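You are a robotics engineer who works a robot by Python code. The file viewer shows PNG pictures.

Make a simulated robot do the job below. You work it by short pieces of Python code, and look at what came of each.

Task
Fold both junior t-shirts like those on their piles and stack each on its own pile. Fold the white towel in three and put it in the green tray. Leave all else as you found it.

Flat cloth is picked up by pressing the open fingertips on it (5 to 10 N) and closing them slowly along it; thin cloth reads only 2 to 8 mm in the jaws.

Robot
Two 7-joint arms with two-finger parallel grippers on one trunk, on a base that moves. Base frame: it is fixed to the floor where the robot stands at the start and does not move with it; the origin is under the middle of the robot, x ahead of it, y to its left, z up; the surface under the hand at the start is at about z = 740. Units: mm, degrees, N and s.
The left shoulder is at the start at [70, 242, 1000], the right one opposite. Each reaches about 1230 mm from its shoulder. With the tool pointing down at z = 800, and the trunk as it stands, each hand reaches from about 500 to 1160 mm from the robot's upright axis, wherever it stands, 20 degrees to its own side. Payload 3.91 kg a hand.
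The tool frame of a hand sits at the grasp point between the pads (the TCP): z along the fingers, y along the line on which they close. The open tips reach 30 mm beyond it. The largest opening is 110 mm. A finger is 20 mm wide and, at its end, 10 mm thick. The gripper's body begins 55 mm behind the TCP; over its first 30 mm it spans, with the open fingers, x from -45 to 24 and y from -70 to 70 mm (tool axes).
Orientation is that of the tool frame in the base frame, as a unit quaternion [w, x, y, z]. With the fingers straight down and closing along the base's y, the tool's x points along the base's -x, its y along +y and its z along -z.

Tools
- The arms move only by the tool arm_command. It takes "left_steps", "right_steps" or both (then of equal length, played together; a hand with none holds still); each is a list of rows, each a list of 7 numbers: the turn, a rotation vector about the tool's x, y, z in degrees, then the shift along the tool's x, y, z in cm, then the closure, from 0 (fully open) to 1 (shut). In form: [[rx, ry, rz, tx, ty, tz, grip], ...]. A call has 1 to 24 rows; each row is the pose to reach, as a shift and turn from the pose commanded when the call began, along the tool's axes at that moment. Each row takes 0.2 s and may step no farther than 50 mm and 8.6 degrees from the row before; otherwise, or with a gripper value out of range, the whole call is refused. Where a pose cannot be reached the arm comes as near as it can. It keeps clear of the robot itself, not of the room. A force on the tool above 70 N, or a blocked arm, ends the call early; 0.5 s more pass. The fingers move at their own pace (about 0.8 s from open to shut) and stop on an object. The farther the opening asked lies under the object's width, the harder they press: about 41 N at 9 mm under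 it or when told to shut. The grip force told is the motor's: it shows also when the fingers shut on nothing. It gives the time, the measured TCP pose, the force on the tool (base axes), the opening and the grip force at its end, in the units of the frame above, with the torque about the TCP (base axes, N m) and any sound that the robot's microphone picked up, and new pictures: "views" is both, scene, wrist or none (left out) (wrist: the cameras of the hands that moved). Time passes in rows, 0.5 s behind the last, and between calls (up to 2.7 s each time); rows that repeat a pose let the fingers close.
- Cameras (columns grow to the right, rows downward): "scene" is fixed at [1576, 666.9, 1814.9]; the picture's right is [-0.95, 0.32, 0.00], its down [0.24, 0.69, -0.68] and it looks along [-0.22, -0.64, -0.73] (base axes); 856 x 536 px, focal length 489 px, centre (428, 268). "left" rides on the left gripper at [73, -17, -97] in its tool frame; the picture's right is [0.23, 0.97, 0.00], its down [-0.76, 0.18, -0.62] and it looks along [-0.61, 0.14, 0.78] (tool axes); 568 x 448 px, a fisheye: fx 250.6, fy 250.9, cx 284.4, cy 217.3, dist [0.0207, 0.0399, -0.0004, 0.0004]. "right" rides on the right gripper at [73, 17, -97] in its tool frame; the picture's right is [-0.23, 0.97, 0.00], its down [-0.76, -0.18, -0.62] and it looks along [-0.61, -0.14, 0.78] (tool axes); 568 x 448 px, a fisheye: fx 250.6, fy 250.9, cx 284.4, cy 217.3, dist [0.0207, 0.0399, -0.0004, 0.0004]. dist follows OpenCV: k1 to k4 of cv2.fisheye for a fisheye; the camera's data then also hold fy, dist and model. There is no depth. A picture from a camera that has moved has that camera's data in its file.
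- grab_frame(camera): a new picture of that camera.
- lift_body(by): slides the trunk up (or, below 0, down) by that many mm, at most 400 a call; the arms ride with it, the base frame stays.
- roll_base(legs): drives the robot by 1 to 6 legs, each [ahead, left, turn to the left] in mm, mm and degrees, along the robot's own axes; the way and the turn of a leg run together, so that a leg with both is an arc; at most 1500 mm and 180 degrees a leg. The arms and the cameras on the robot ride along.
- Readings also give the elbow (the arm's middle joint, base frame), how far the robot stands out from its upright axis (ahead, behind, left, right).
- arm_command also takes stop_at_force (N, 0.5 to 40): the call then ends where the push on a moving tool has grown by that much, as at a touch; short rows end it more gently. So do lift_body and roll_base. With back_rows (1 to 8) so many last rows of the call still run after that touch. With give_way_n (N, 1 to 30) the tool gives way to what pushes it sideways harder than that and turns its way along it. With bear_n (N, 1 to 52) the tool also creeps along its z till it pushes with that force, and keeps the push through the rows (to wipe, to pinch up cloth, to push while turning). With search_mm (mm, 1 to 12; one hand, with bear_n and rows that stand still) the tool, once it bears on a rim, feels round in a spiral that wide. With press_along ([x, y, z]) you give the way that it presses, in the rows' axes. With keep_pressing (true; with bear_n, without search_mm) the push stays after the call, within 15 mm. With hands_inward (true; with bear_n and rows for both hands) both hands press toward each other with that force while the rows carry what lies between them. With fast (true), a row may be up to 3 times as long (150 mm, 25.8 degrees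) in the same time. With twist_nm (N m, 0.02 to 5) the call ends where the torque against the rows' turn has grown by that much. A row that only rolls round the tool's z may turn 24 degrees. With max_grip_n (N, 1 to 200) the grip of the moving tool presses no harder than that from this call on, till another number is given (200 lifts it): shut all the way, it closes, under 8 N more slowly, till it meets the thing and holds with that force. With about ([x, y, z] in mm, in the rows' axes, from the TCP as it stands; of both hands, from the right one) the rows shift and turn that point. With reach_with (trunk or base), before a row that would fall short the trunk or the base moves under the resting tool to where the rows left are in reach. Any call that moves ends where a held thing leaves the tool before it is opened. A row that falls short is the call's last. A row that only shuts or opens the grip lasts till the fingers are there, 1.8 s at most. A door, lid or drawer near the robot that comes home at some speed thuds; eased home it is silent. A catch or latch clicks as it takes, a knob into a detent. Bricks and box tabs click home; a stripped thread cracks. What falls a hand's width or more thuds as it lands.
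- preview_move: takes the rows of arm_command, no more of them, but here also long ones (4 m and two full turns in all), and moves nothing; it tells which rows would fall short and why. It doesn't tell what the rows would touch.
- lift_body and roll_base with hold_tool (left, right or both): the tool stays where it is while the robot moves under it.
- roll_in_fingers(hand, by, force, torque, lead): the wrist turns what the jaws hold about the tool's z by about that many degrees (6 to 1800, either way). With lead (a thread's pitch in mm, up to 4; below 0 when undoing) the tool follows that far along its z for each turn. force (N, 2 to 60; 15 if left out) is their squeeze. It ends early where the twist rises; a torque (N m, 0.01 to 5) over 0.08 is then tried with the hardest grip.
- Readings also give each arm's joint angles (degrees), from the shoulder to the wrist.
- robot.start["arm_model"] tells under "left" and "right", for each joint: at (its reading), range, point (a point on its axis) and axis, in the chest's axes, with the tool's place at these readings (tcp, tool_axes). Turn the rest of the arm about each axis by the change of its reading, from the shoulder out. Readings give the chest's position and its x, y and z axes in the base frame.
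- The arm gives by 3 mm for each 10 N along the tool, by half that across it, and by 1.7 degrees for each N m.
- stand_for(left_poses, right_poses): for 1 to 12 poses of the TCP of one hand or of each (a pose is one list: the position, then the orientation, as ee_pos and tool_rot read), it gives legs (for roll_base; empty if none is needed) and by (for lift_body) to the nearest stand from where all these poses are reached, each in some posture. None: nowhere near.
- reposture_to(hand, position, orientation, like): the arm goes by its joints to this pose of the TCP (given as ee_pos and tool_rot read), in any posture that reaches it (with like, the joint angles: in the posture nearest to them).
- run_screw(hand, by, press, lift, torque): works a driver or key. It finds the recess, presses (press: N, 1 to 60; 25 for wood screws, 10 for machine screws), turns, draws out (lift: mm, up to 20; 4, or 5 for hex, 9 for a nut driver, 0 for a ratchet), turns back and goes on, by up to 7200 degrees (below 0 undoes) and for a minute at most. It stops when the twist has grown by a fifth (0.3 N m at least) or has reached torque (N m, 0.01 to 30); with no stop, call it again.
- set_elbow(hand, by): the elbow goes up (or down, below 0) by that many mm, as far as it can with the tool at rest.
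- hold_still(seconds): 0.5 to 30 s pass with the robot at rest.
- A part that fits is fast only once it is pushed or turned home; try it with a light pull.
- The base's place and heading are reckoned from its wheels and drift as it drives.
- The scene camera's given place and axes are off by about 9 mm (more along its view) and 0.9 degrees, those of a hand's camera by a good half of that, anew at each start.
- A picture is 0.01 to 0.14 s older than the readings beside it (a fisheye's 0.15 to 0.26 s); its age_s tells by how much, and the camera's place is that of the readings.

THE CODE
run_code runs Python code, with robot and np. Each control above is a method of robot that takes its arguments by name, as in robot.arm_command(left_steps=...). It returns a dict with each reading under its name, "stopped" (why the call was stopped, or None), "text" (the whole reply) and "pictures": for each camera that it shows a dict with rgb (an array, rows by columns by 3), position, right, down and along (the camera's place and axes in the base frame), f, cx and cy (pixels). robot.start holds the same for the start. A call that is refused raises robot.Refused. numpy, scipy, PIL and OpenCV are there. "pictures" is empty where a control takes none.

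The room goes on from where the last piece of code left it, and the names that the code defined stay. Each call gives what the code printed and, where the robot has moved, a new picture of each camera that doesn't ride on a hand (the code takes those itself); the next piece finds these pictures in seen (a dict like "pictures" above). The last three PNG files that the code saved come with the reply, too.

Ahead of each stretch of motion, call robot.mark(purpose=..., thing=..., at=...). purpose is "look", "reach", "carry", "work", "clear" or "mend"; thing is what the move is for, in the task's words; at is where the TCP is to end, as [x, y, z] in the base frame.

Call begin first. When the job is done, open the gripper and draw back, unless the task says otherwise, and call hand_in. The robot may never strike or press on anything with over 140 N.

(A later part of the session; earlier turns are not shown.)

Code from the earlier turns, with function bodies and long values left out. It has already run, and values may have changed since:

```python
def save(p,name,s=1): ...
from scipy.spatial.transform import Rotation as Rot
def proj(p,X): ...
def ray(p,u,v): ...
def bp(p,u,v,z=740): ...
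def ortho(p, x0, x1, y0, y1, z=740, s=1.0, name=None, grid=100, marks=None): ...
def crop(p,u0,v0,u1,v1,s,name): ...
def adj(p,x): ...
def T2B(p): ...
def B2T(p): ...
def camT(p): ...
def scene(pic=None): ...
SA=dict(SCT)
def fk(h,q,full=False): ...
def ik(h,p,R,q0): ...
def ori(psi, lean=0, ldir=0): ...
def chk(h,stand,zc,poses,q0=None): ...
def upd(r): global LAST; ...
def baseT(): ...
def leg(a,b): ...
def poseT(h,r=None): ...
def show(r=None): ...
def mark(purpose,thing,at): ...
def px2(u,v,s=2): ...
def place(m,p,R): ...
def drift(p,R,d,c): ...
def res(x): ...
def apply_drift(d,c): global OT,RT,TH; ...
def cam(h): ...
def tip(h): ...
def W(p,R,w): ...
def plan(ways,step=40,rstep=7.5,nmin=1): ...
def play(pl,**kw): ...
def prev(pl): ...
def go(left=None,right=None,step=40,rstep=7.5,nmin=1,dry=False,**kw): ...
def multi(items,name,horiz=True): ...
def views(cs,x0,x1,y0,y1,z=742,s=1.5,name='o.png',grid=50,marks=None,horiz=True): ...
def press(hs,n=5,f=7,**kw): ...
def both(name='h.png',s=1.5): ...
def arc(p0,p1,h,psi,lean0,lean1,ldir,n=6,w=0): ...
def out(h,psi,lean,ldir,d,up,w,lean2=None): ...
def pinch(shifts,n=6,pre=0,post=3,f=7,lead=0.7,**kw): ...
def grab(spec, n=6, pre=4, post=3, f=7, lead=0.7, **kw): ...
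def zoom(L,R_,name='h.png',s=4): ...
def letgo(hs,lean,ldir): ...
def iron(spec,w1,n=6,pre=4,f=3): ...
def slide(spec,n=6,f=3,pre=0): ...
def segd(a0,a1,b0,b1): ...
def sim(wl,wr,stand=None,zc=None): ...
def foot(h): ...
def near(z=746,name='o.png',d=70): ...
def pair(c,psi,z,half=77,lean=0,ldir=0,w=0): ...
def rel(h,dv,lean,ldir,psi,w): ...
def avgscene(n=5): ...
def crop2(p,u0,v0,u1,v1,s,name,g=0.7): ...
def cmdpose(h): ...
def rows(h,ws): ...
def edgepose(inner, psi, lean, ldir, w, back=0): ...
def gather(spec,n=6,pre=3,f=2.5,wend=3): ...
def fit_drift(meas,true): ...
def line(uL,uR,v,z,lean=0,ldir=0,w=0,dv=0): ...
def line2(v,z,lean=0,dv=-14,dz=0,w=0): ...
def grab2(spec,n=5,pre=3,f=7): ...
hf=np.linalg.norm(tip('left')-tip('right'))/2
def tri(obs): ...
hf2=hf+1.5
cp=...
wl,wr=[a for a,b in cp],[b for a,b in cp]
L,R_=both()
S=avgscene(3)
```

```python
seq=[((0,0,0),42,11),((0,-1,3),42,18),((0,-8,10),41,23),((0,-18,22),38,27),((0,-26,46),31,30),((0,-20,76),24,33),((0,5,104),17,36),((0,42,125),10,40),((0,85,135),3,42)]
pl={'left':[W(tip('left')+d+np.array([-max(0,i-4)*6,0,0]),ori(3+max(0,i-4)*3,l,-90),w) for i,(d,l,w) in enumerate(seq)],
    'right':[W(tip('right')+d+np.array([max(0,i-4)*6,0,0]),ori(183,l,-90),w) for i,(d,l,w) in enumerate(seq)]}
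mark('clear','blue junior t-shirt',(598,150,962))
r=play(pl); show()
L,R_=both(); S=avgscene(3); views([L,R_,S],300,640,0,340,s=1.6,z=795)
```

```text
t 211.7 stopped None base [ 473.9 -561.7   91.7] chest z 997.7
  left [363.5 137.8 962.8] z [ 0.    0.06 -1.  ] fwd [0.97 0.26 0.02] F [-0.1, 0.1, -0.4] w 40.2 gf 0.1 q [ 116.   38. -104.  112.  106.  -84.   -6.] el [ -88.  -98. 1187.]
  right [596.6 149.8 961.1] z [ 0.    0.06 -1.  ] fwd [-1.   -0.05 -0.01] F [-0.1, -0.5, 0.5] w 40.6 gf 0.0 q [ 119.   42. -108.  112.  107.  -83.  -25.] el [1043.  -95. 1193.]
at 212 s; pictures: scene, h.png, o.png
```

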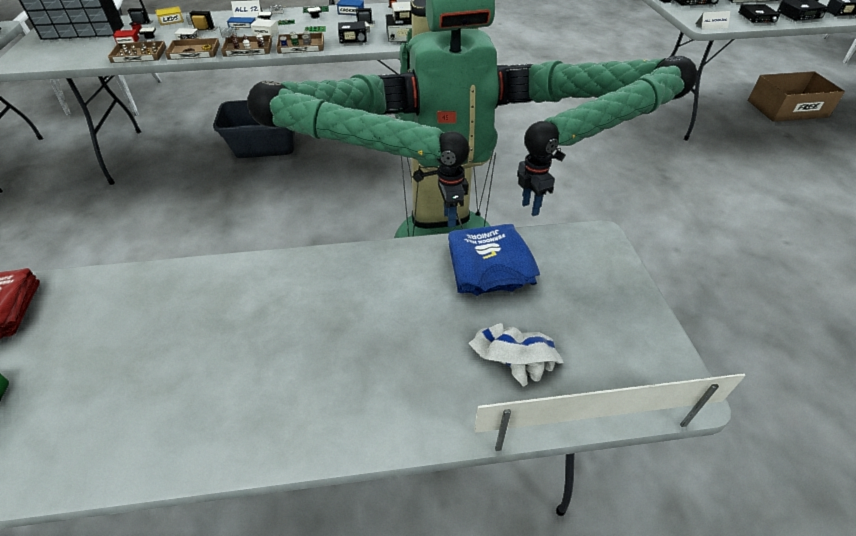

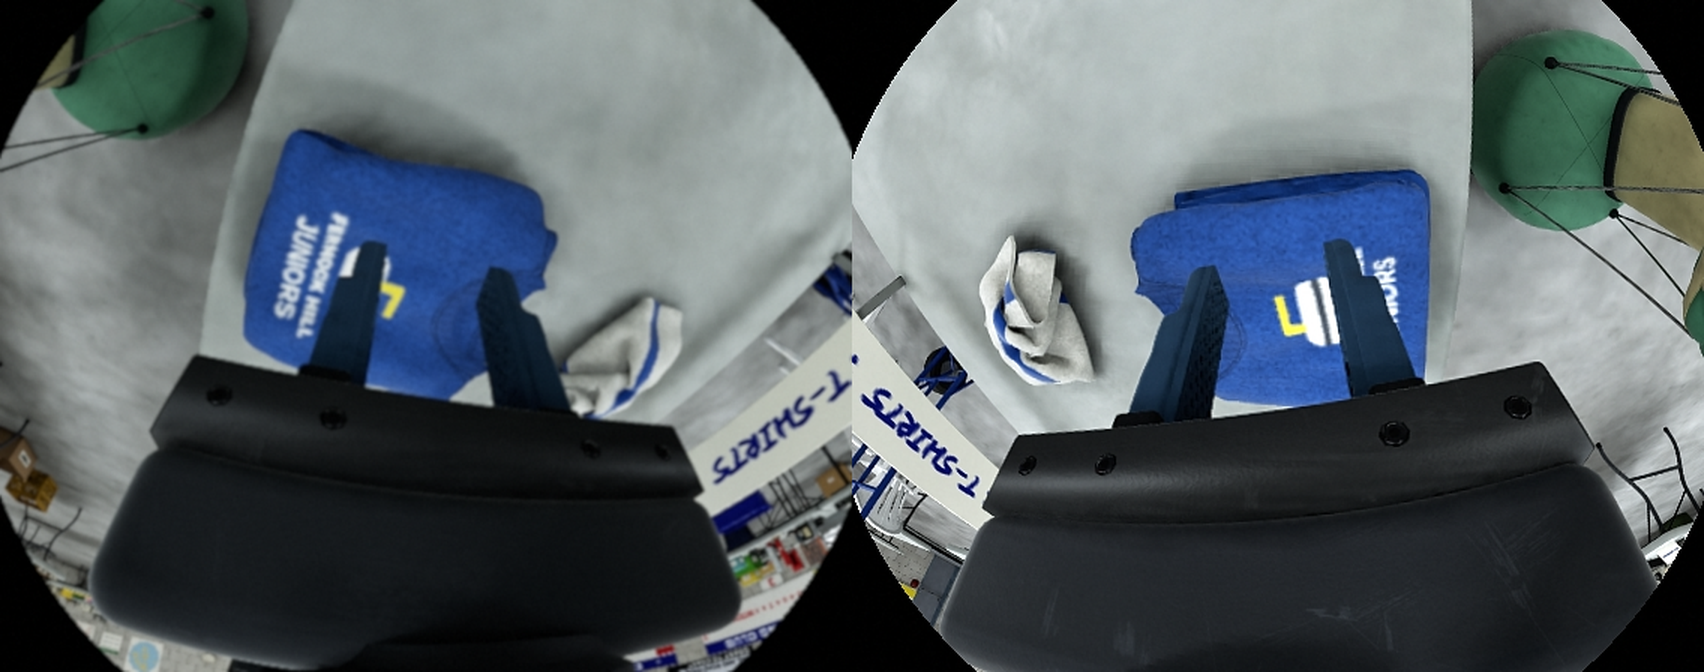

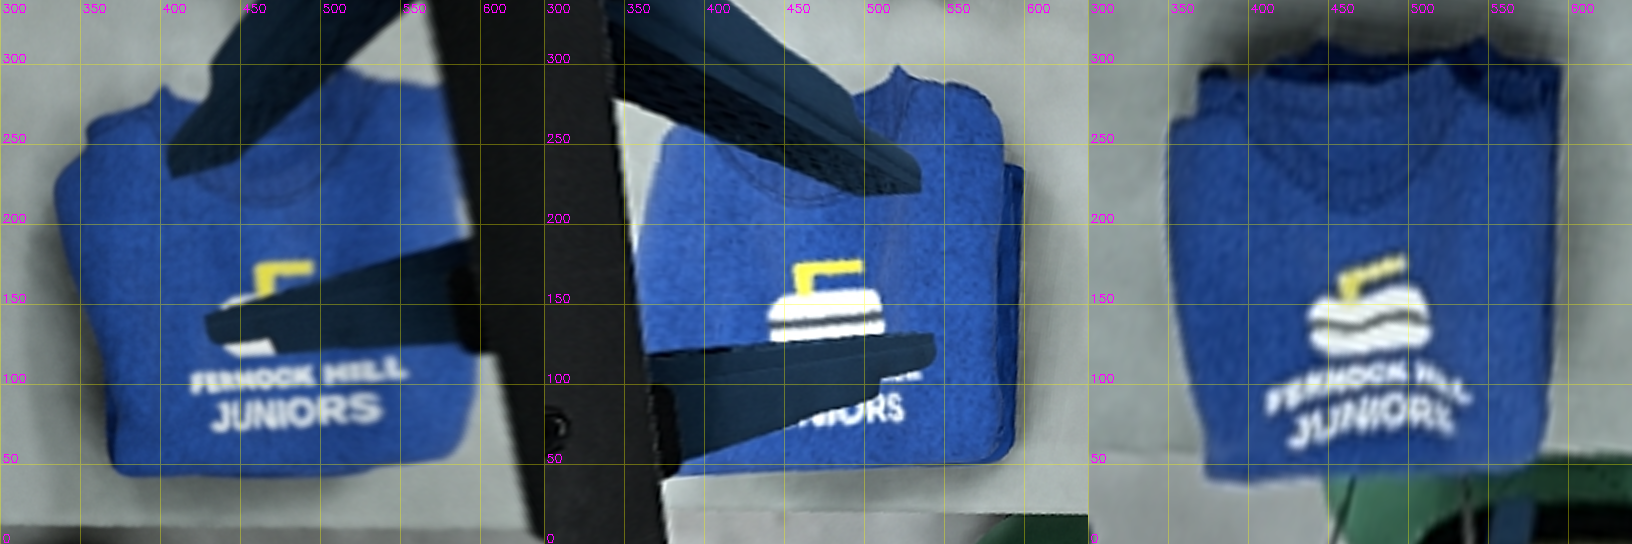

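```python
wl=[W((345,195,885),ori(55,12,180),55),edgepose((393,224,782),93,25,180,68,50),edgepose((393,224,782),93,25,180,68,6)]
go(wl,step=30,dry=True)
mark('mend','blue junior t-shirt',(347,223,800))
r=go(wl,step=30,rstep=8); show()
L=cam('left'); save(L,'left.png',2); S=avgscene(3); crop2(S,430,190,590,330,6,'c1.png')
```

```text
13 rows; every row is in reach
t 214.6 stopped None base [ 473.9 -561.7   91.7] chest z 998.2
  left [345.4 222.2 801.6] z [ 0.42 -0.   -0.91] fwd [-0.05  1.   -0.02] F [-0.7, 1.1, 2.7] w 68.2 gf 0.1 q [ 103.   42. -110.  103.  113.  -57.   53.] el [-120.  -90. 1084.]
  right [596.3 149.1 961.4] z [ 0.    0.06 -1.  ] fwd [-1.   -0.05 -0.01] F [-0.1, -0.2, 0.6] w 40.6 gf 0.0 q [ 119.   43. -108.  113.  107.  -83.  -25.] el [1043.  -95. 1194.]
at 215 s; pictures: scene, left.png, c1.png
```

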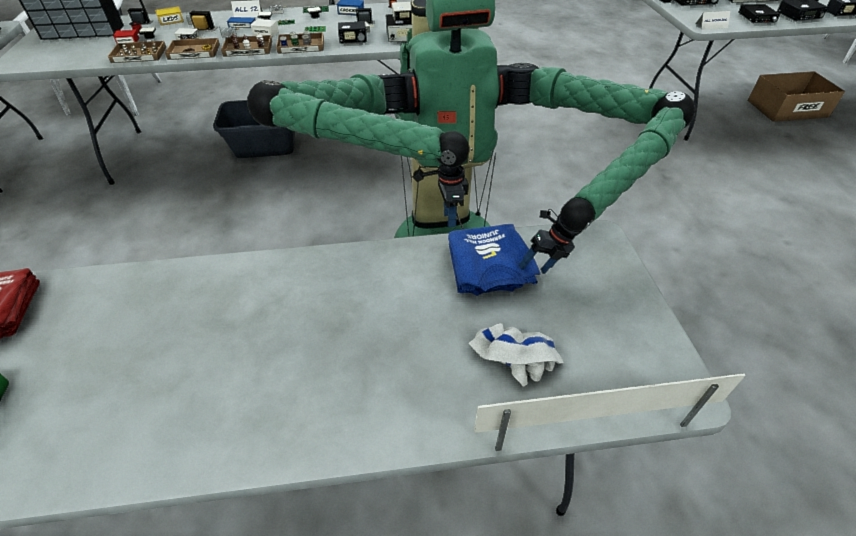

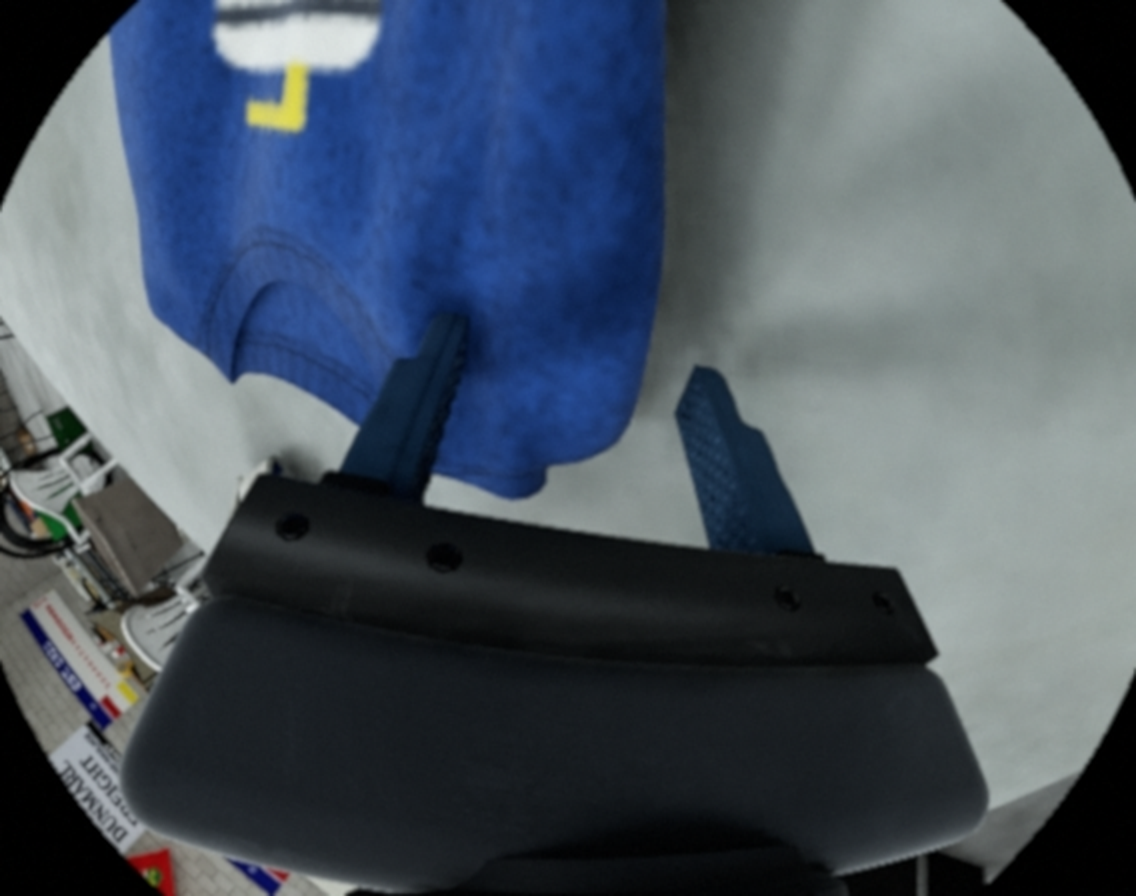

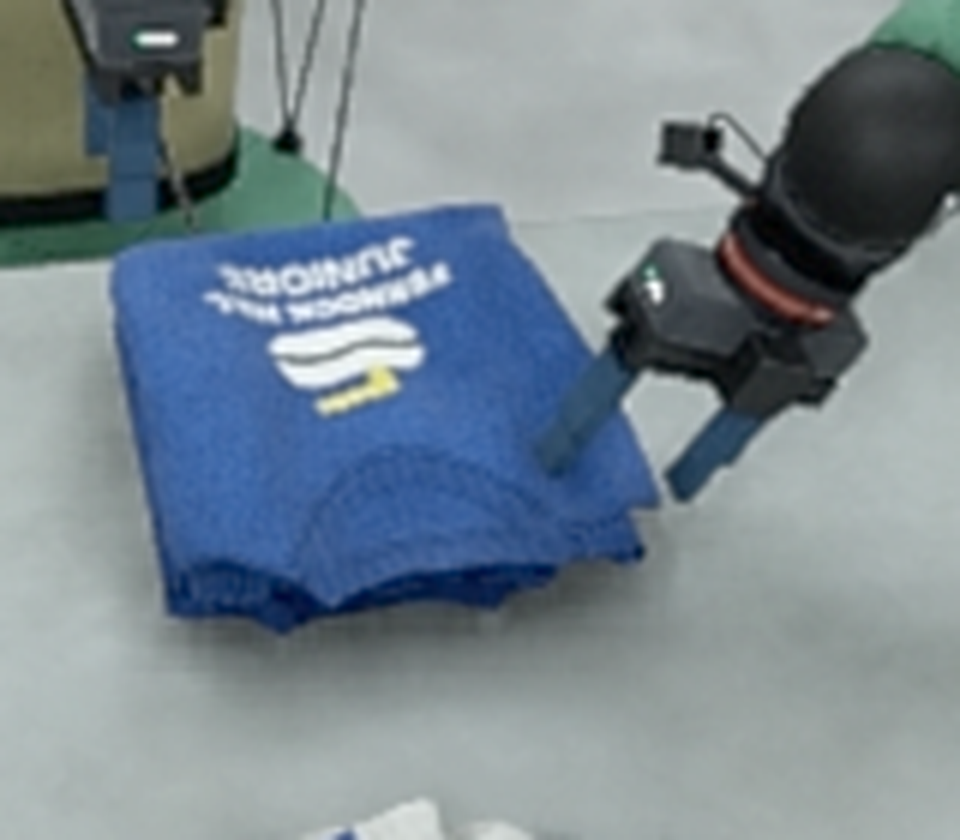

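```python
p,R=poseT('left'); t=tip('left'); y=R[:,1]*np.sign(R[:,1]@[1,0,0]); inner=t+y*34; print(inner)
ws=[57,46,35,25,16,9,4]
pl={'left':[W(inner+[0,0,0.3*i]-y*max(w-3,10)/2,R,w) for i,w in enumerate(ws)]}
mark('mend','blue junior t-shirt',(372,222,815))
r=play(pl); show(); print(tip('left'))
L=cam('left'); save(L,'left.png',2); S=avgscene(3); crop2(S,430,190,590,330,6,'c1.png')
```

```text
[388.86767012 223.92000286 788.83422243]
t 217.4 stopped None base [ 473.9 -561.7   91.7] chest z 998.0
  left [372.3 223.9 815.1] z [ 0.42  0.   -0.91] fwd [-0.05  1.   -0.02] F [-0.4, 0.1, 0.7] w 8.0 gf 20.2 q [ 104.   40. -109.  102.  113.  -58.   56.] el [-104.  -77. 1091.]
  right [596.8 149.2 961.4] z [ 0.    0.06 -1.  ] fwd [-1.   -0.05 -0.01] F [0.0, 0.4, 0.3] w 40.6 gf 0.1 q [ 119.   43. -108.  113.  107.  -83.  -25.] el [1043.  -95. 1194.]
[384.75824603 224.03666783 787.83131012]
at 218 s; pictures: scene, left.png, c1.png
```

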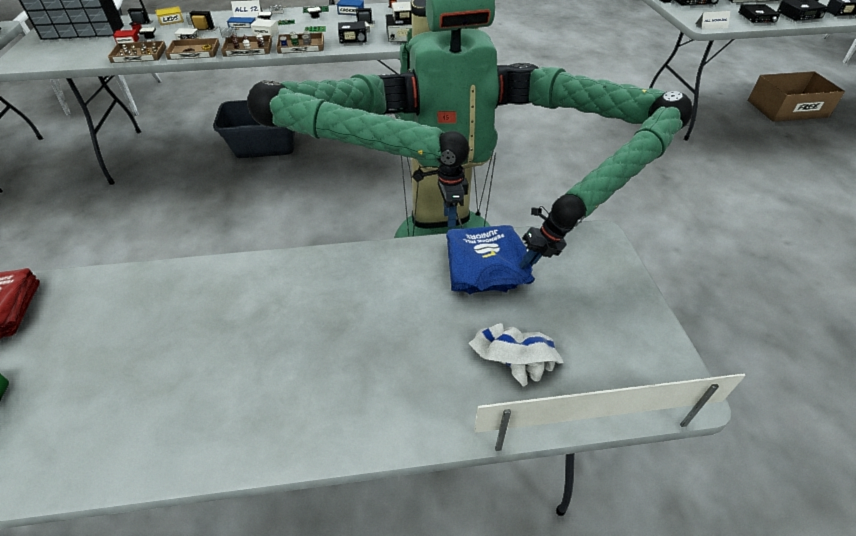

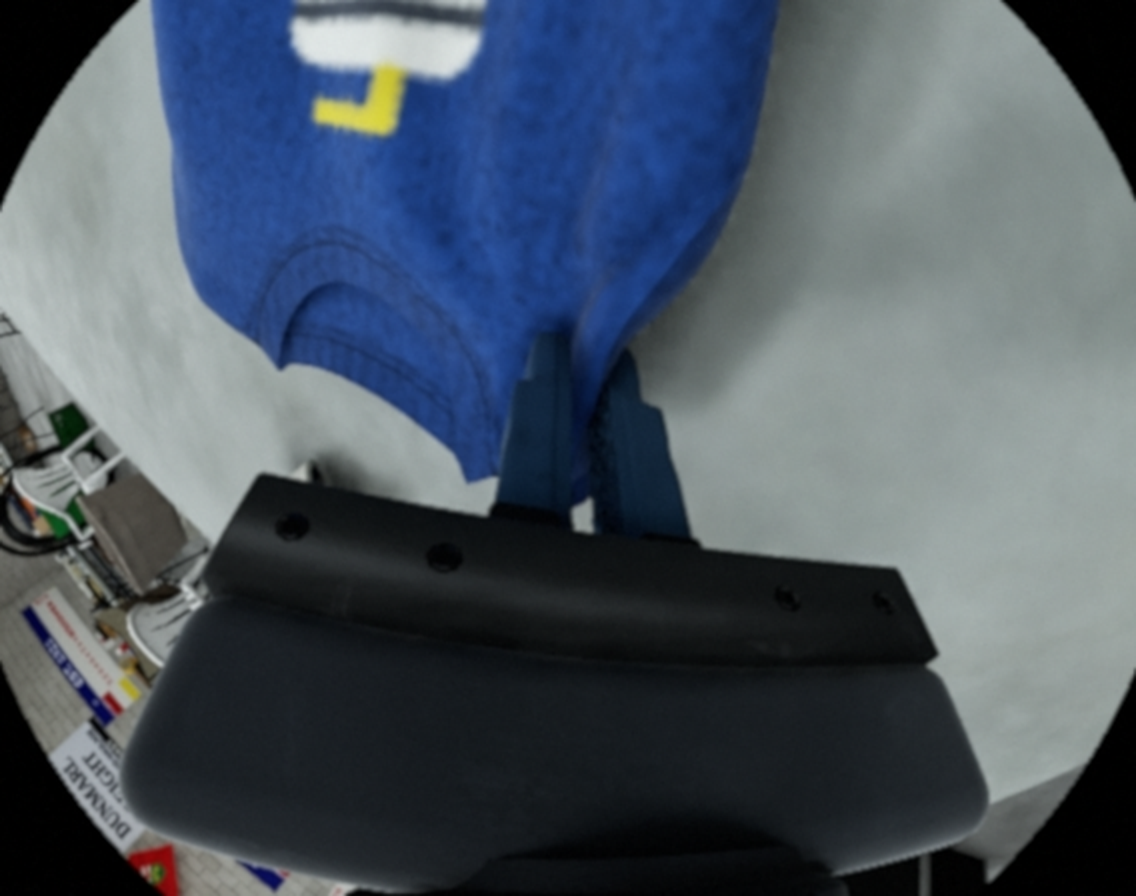

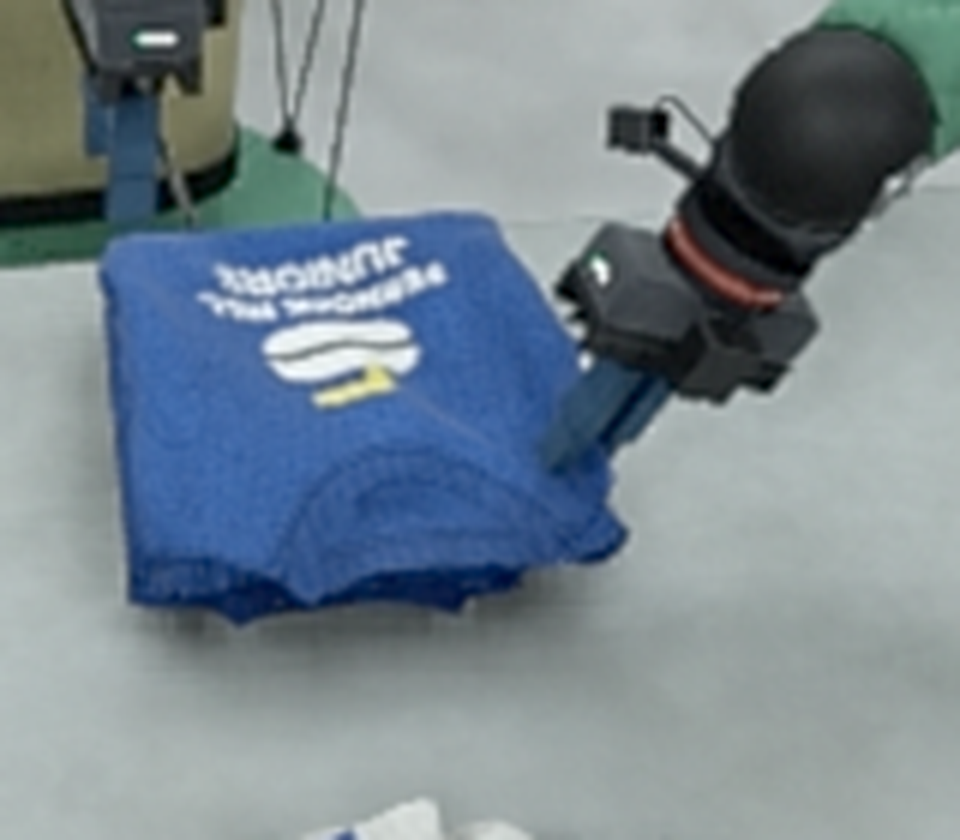

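```python
t=tip('left')
wl=[W(t+[3,0,7],ori(93,32,180),4),W(t+[11,0,9],ori(93,42,180),4),W(t+[17,0,9],ori(93,52,180),4)]
mark('mend','blue junior t-shirt',(378,224,815))
r=go(wl,step=8,rstep=7); show()
S=avgscene(3); crop2(S,430,190,590,330,6,'c1.png')
t=tip('left')
seqL=[((0,0,1),52,13),((-1,0,4),52,18),((-10,0,11),52,20),((-24,0,22),50,20),((-42,0,40),44,22),((-55,0,68),36,25),((-58,0,102),28,28),((-50,0,138),20,32)]
pl={'left':[W(t+d,ori(93,l,180),w) for d,l,w in seqL]}
mark('clear','blue junior t-shirt',(342,224,963))
r=play(pl); show()
L,R_=both(); S=avgscene(3); views([L,R_,S],300,640,0,340,s=1.6,z=790)
```

```text
t 220.0 stopped None base [ 473.9 -561.7   91.7] chest z 997.9
  left [379.  224.2 815. ] z [ 0.79 -0.01 -0.62] fwd [-0.03  1.   -0.04] F [-0.4, 0.5, 0.4] w 7.7 gf 17.7 q [ 90.  46. -96. 102. 129. -46.  38.] el [-149. -107.  993.]
  right [596.1 149.3 961.4] z [ 0.    0.06 -1.  ] fwd [-1.   -0.05 -0.01] F [-0.1, 0.0, 0.0] w 40.6 gf 0.1 q [ 119.   42. -108.  113.  107.  -83.  -25.] el [1043.  -95. 1194.]
t 222.5 stopped None base [ 473.9 -561.7   91.7] chest z 997.4
  left [342.1 223.7 962.6] z [ 0.34  0.   -0.94] fwd [-0.05  1.   -0.02] F [0.0, 0.2, 0.1] w 31.8 gf 0.1 q [ 113.   41. -104.  100.  118.  -72.   56.] el [-111. -104. 1155.]
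  right [596.3 149.6 961.1] z [ 0.    0.06 -1.  ] fwd [-1.   -0.05 -0.01] F [0.2, 0.3, 0.6] w 40.6 gf 0.0 q [ 119.   42. -108.  113.  107.  -83.  -25.] el [1043.  -95. 1193.]
at 223 s; pictures: scene, c1.png, h.png, o.png
```

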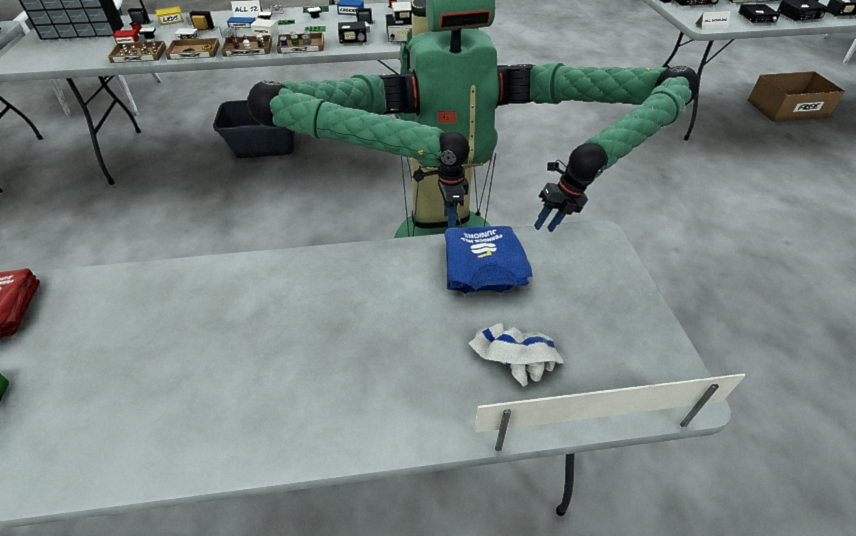

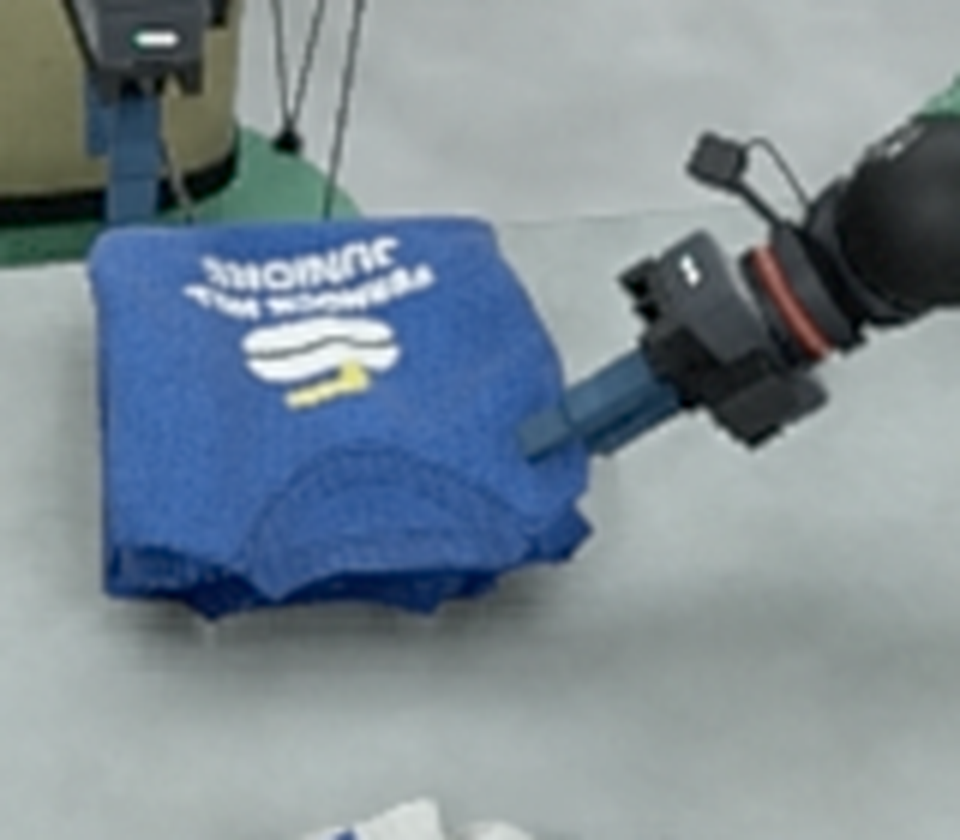

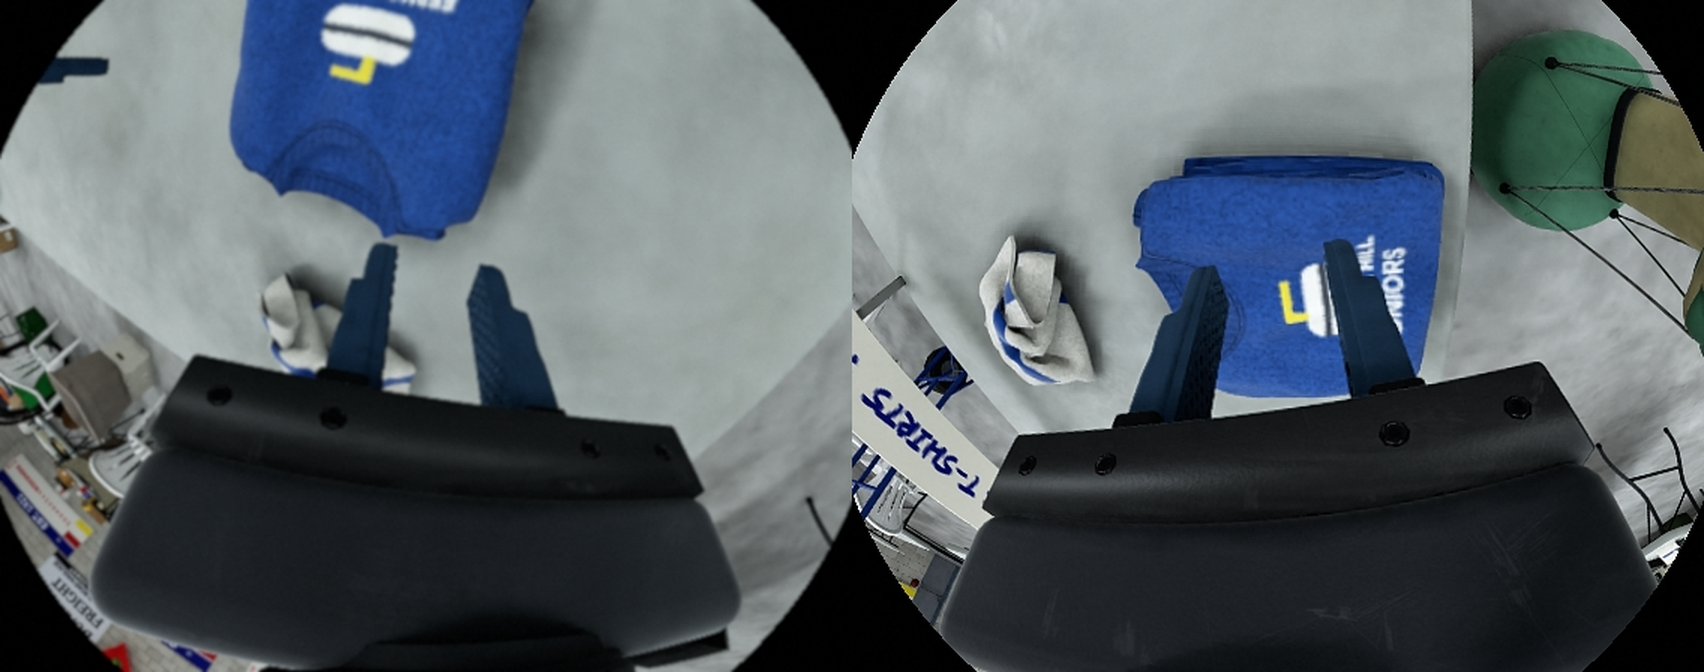

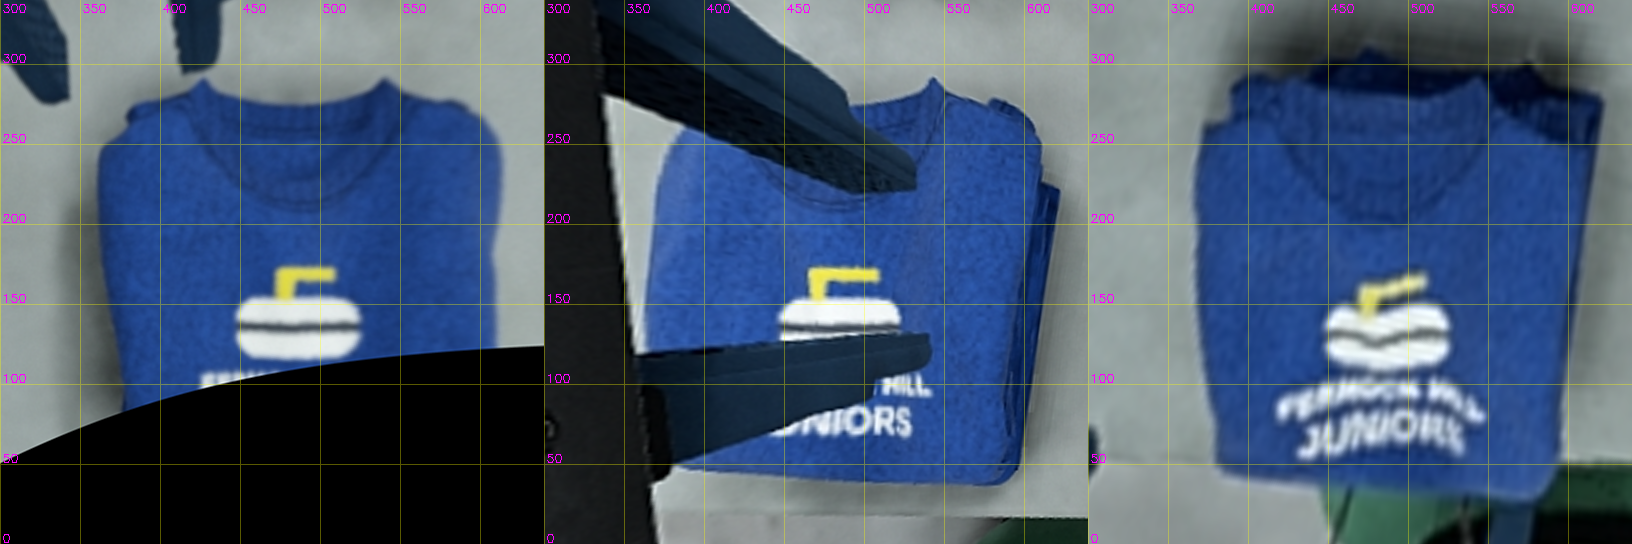

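```python
def ori2(psi,side,lean,ldir):
    # first leaned to its own camera side by 'side', then by 'lean' toward ldir
    ax=np.array([-np.sin(np.radians(ldir)),np.cos(np.radians(ldir)),0])
    return Rot.from_rotvec(ax*np.radians(lean)).as_matrix()@ori(psi,side,psi+180)
def pair2(c,psi,z,half,lean=0,ldir=0,w=0,side=8):
    a=np.radians(psi); d=np.array([np.cos(a),np.sin(a),0]); c=np.array([c[0],c[1],z])
    return W(c-d*half,ori2(psi,side,lean,ldir),w),W(c+d*half,ori2(psi+180,side,lean,ldir),w)
a,b=pair2((484,251),0,830,63,w=38); a2,b2=pair2((484,251),0,800,63,w=38)
wl=[W((385,240,895),ori(45,10,180),36),a,a2]; wr=[W((575,210,900),ori(181,4,0),38),b,b2]
go(wl,wr,dry=True)
cp=[pair2((484,200),0,900,63),pair2((484,60),-4,1010,63),pair2((482,10),-4,950,63),pair2((497,235),-4,800,63,42,90)]
sim([a for a,b in cp],[b for a,b in cp])
mark('mend','blue junior t-shirt',(551,251,830))
r=go(wl,wr,step=35,rstep=8.3); show()
L,R_=both(); near(790,d=90)
```

```text
14 rows; every row is in reach
 l [421. 200. 900.] e0 q[ 107   32 -100  100  108  -80  -26] elz1137 r [547. 200. 900.] e0 q[ 112   38 -106  103  110  -77  -27] elz1158 gap 187
 l [ 421.   64. 1010.] e0 q[116  37 -95 114 116 -84 -20] elz1197 r [ 547.   56. 1010.] e0 q[ 122   43 -102  118  118  -81  -12] elz1221 gap 187
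 l [419.  14. 950.] e0 q[114  39 -97 123 112 -80 -14] elz1177 r [545.   6. 950.] e0 q[ 121   45 -104  127  114  -76   -7] elz1203 gap 187
 l [434. 239. 800.] e0 q[  91   19  -97   68  131 -107  -41] elz1006 r [560. 231. 800.] e0 q[  95   29 -104   75  134 -103  -35] elz1039 gap 187
t 226.4 stopped None base [ 473.9 -561.7   91.7] chest z 997.8
  left [416.8 251.3 830. ] z [ 0.14 -0.   -0.99] fwd [0.99 0.   0.14] F [-0.4, 0.2, -0.3] w 38.1 gf 0.1 q [ 101.   31. -102.   96.  102.  -75.  -29.] el [ -30.  -26. 1085.]
  right [552.3 249.9 831.8] z [-0.14 -0.   -0.99] fwd [-0.99 -0.    0.14] F [-0.1, -0.1, 0.2] w 37.4 gf 0.1 q [ 106.   36. -109.   99.  105.  -72.  -30.] el [ 993.  -29. 1115.]
at 226 s; pictures: scene, h.png, o.png
```

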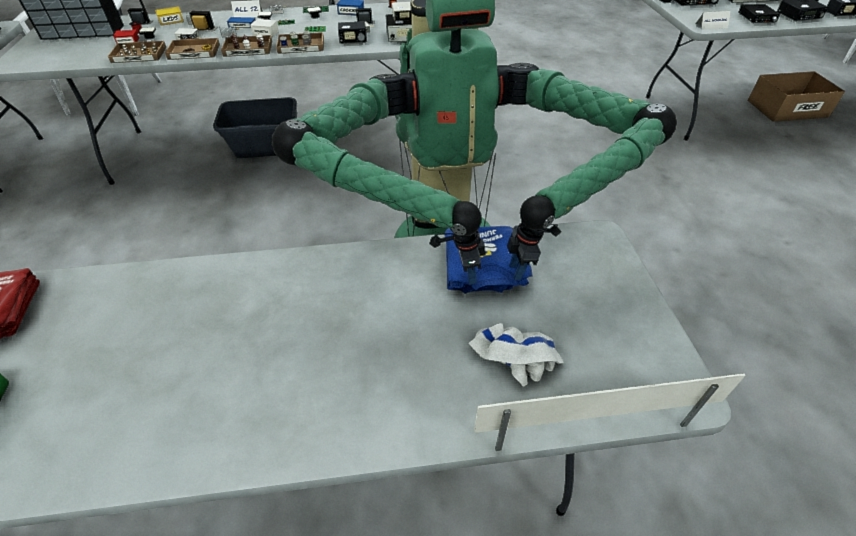

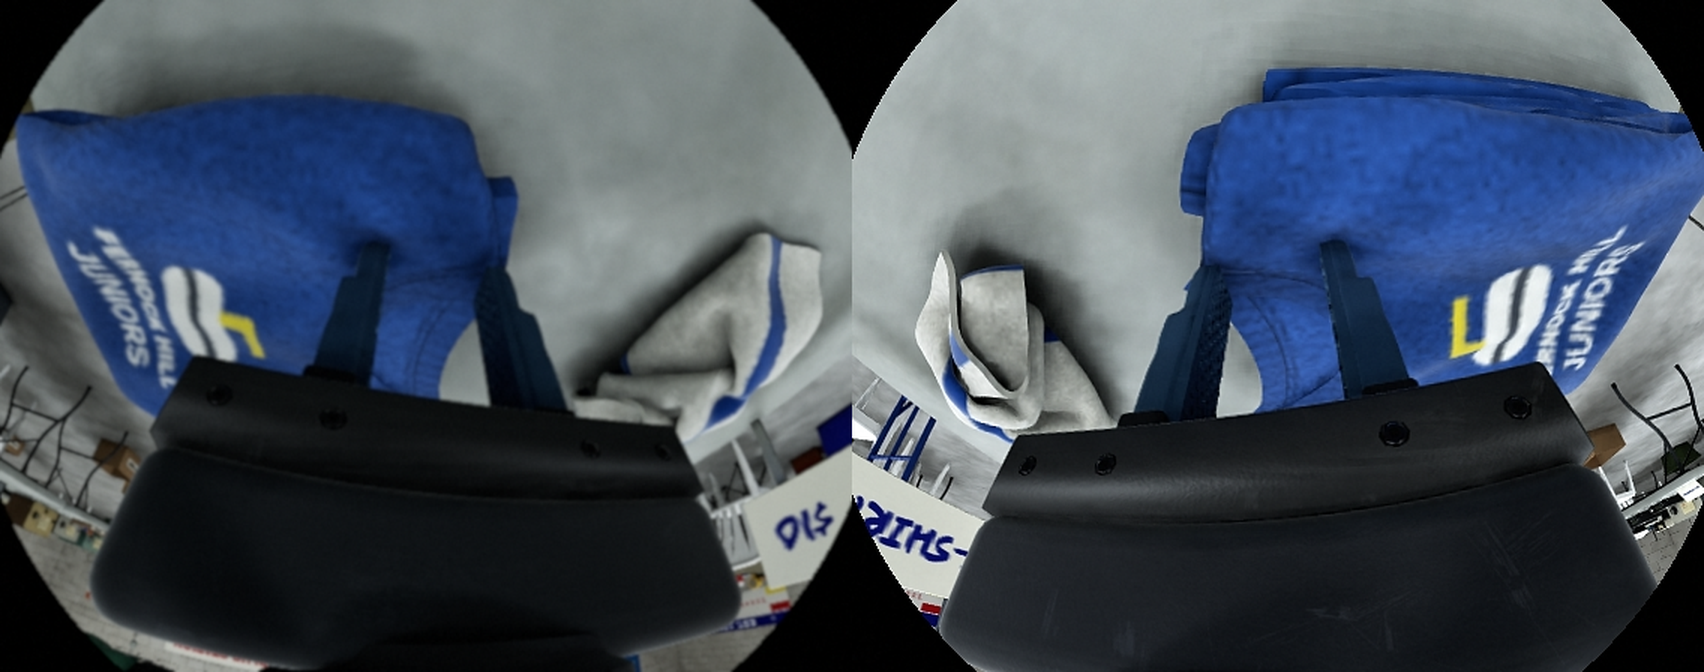

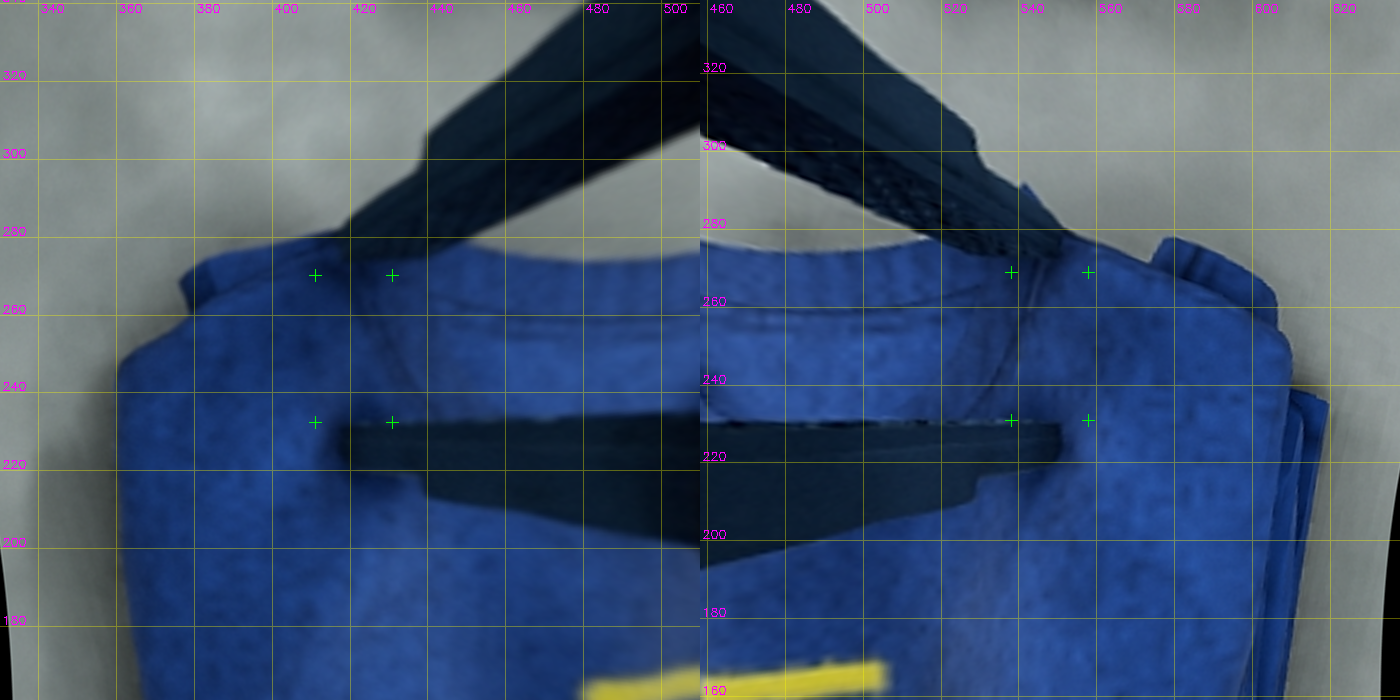

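```python
mark('mend','blue junior t-shirt',(551,236,818))
r=go([W(tip('left')+[0,0,-8],ori2(0,8,0,0),38)],[W(tip('right')+[0,-3,-9],ori2(180,8,0,0),38)]); show()
r=grab({'left':((0,0),(0,-13)),'right':((0,0),(0,-13))},n=6,pre=3,post=0,f=6); show(); print(tip('left'),tip('right'))
L,R_=both(); S=avgscene(3); crop2(S,430,190,590,330,6,'c1.png')
```

```text
t 227.2 stopped None base [ 473.9 -561.7   91.7] chest z 997.8
  left [416.6 251.1 822.1] z [ 0.14 -0.   -0.99] fwd [0.99 0.   0.14] F [-0.3, -0.1, 0.7] w 38.1 gf 0.1 q [ 101.   31. -102.   96.  102.  -75.  -29.] el [ -30.  -26. 1080.]
  right [552.2 246.6 823.1] z [-0.14  0.01 -0.99] fwd [-0.99  0.01  0.14] F [0.1, 0.6, 1.4] w 37.4 gf 0.1 q [ 106.   36. -109.  100.  104.  -71.  -28.] el [ 994.  -29. 1111.]
t 229.6 stopped None base [ 473.9 -561.7   91.7] chest z 997.8
  left [417.3 239.  818.7] z [ 0.14  0.   -0.99] fwd [ 0.99 -0.    0.14] F [0.2, 0.3, 6.1] w 3.8 gf 34.5 q [ 100.   31. -102.   98.  101.  -75.  -28.] el [ -34.  -29. 1078.]
  right [551.3 234.  819.6] z [-0.14  0.01 -0.99] fwd [-0.99  0.    0.14] F [-1.6, 2.1, 7.1] w 3.8 gf 33.6 q [ 106.   37. -109.  102.  103.  -71.  -28.] el [ 999.  -32. 1109.]
[421.43520973 238.97003073 788.98969554] [547.07286114 234.24299265 789.90277807]
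at 231 s; pictures: scene, h.png, c1.png
```

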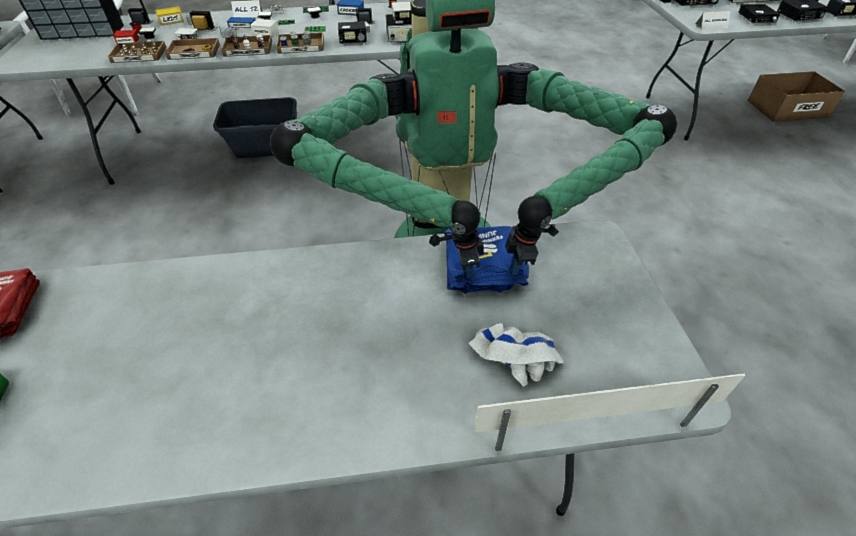

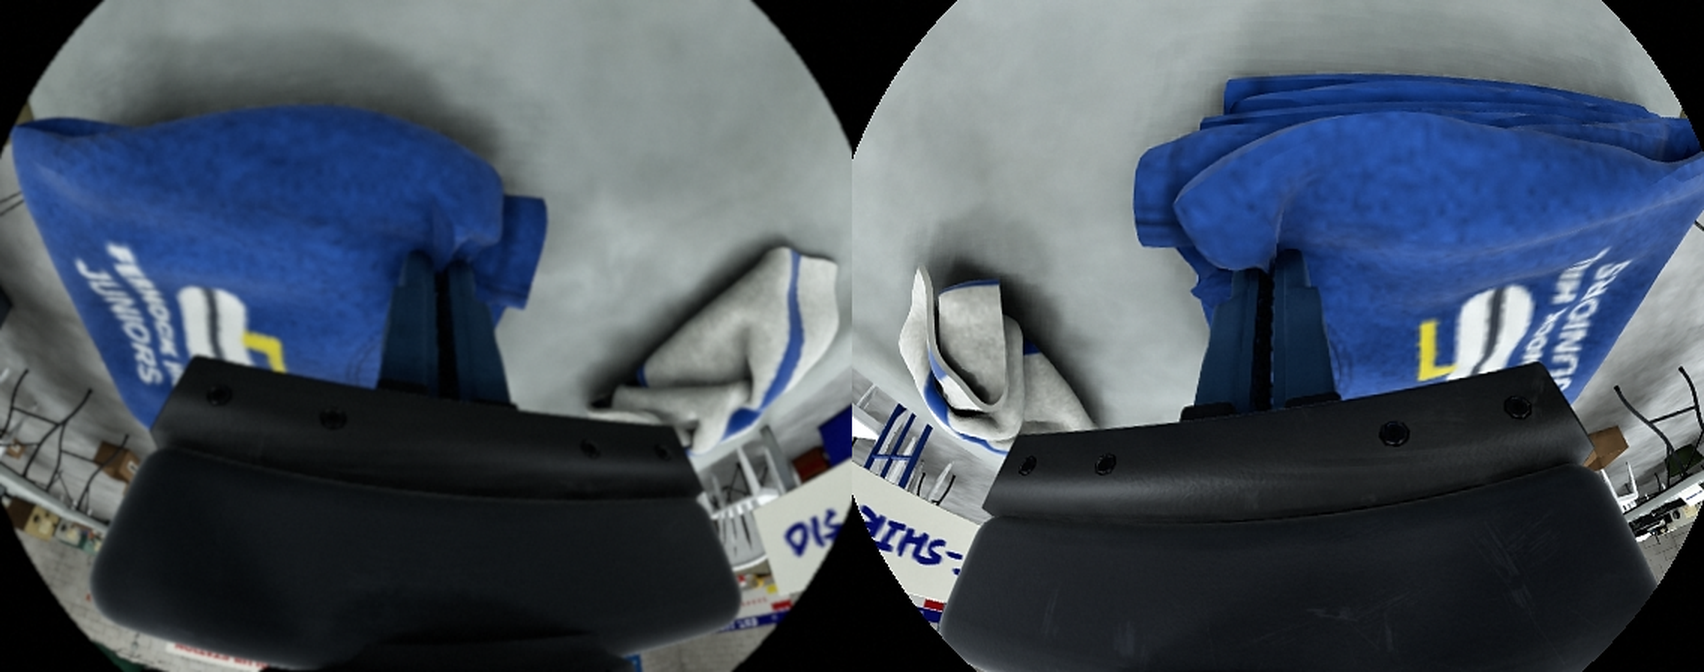

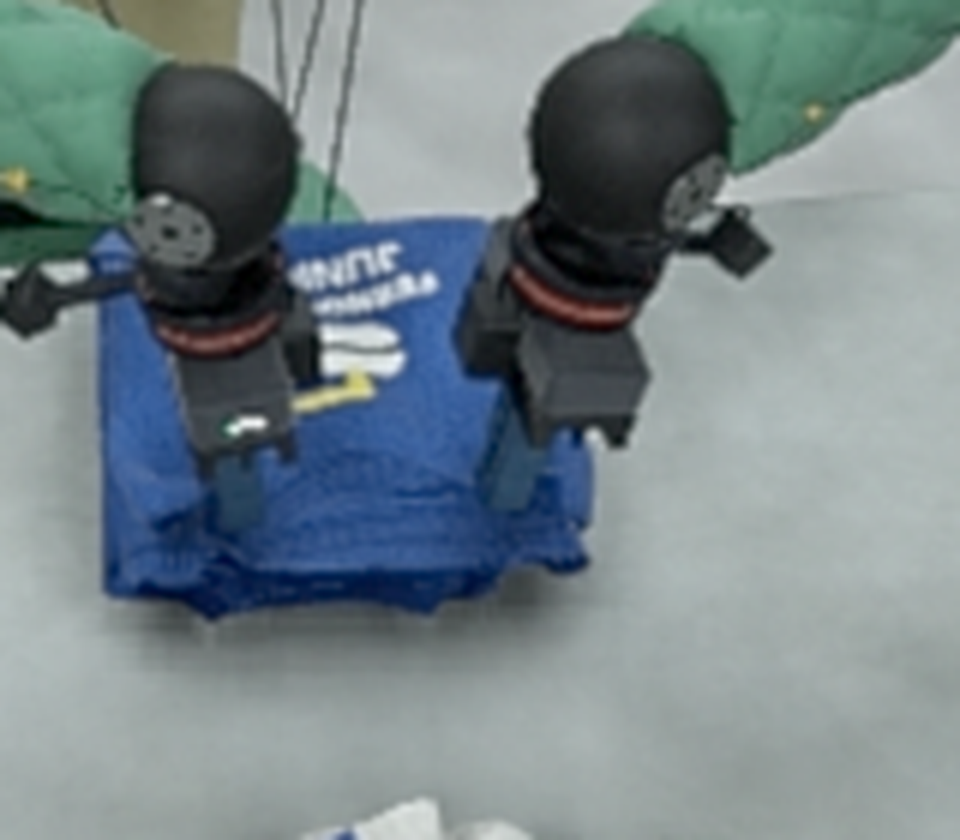

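```python
cp=[pair2((484,230),-2,825,63),pair2((484,200),-2,885,63.5),pair2((484,140),-2,945,64),pair2((484,65),-2,972,64)]
mark('mend','blue junior t-shirt',(552,63,1002))
r=go([a for a,b in cp],[b for a,b in cp],step=24); show()
L,R_=both(); S=avgscene(4); crop2(S,420,150,580,310,6,'c1.png',0.6)
```

```text
t 233.4 stopped None base [ 473.9 -561.7   91.7] chest z 997.3
  left [ 416.4   66.3 1001.5] z [ 0.14 -0.01 -0.99] fwd [ 0.99 -0.03  0.14] F [0.7, -0.1, -0.4] w 3.8 gf 34.0 q [114.  38. -94. 117. 113. -83. -16.] el [ -88.  -93. 1176.]
  right [ 551.5   63.1 1002.4] z [-0.14  0.   -0.99] fwd [-0.99  0.04  0.14] F [-0.9, 0.6, -0.2] w 3.5 gf 33.2 q [ 121.   44. -102.  120.  115.  -80.  -13.] el [1051. -108. 1203.]
at 234 s; pictures: scene, h.png, c1.png
```

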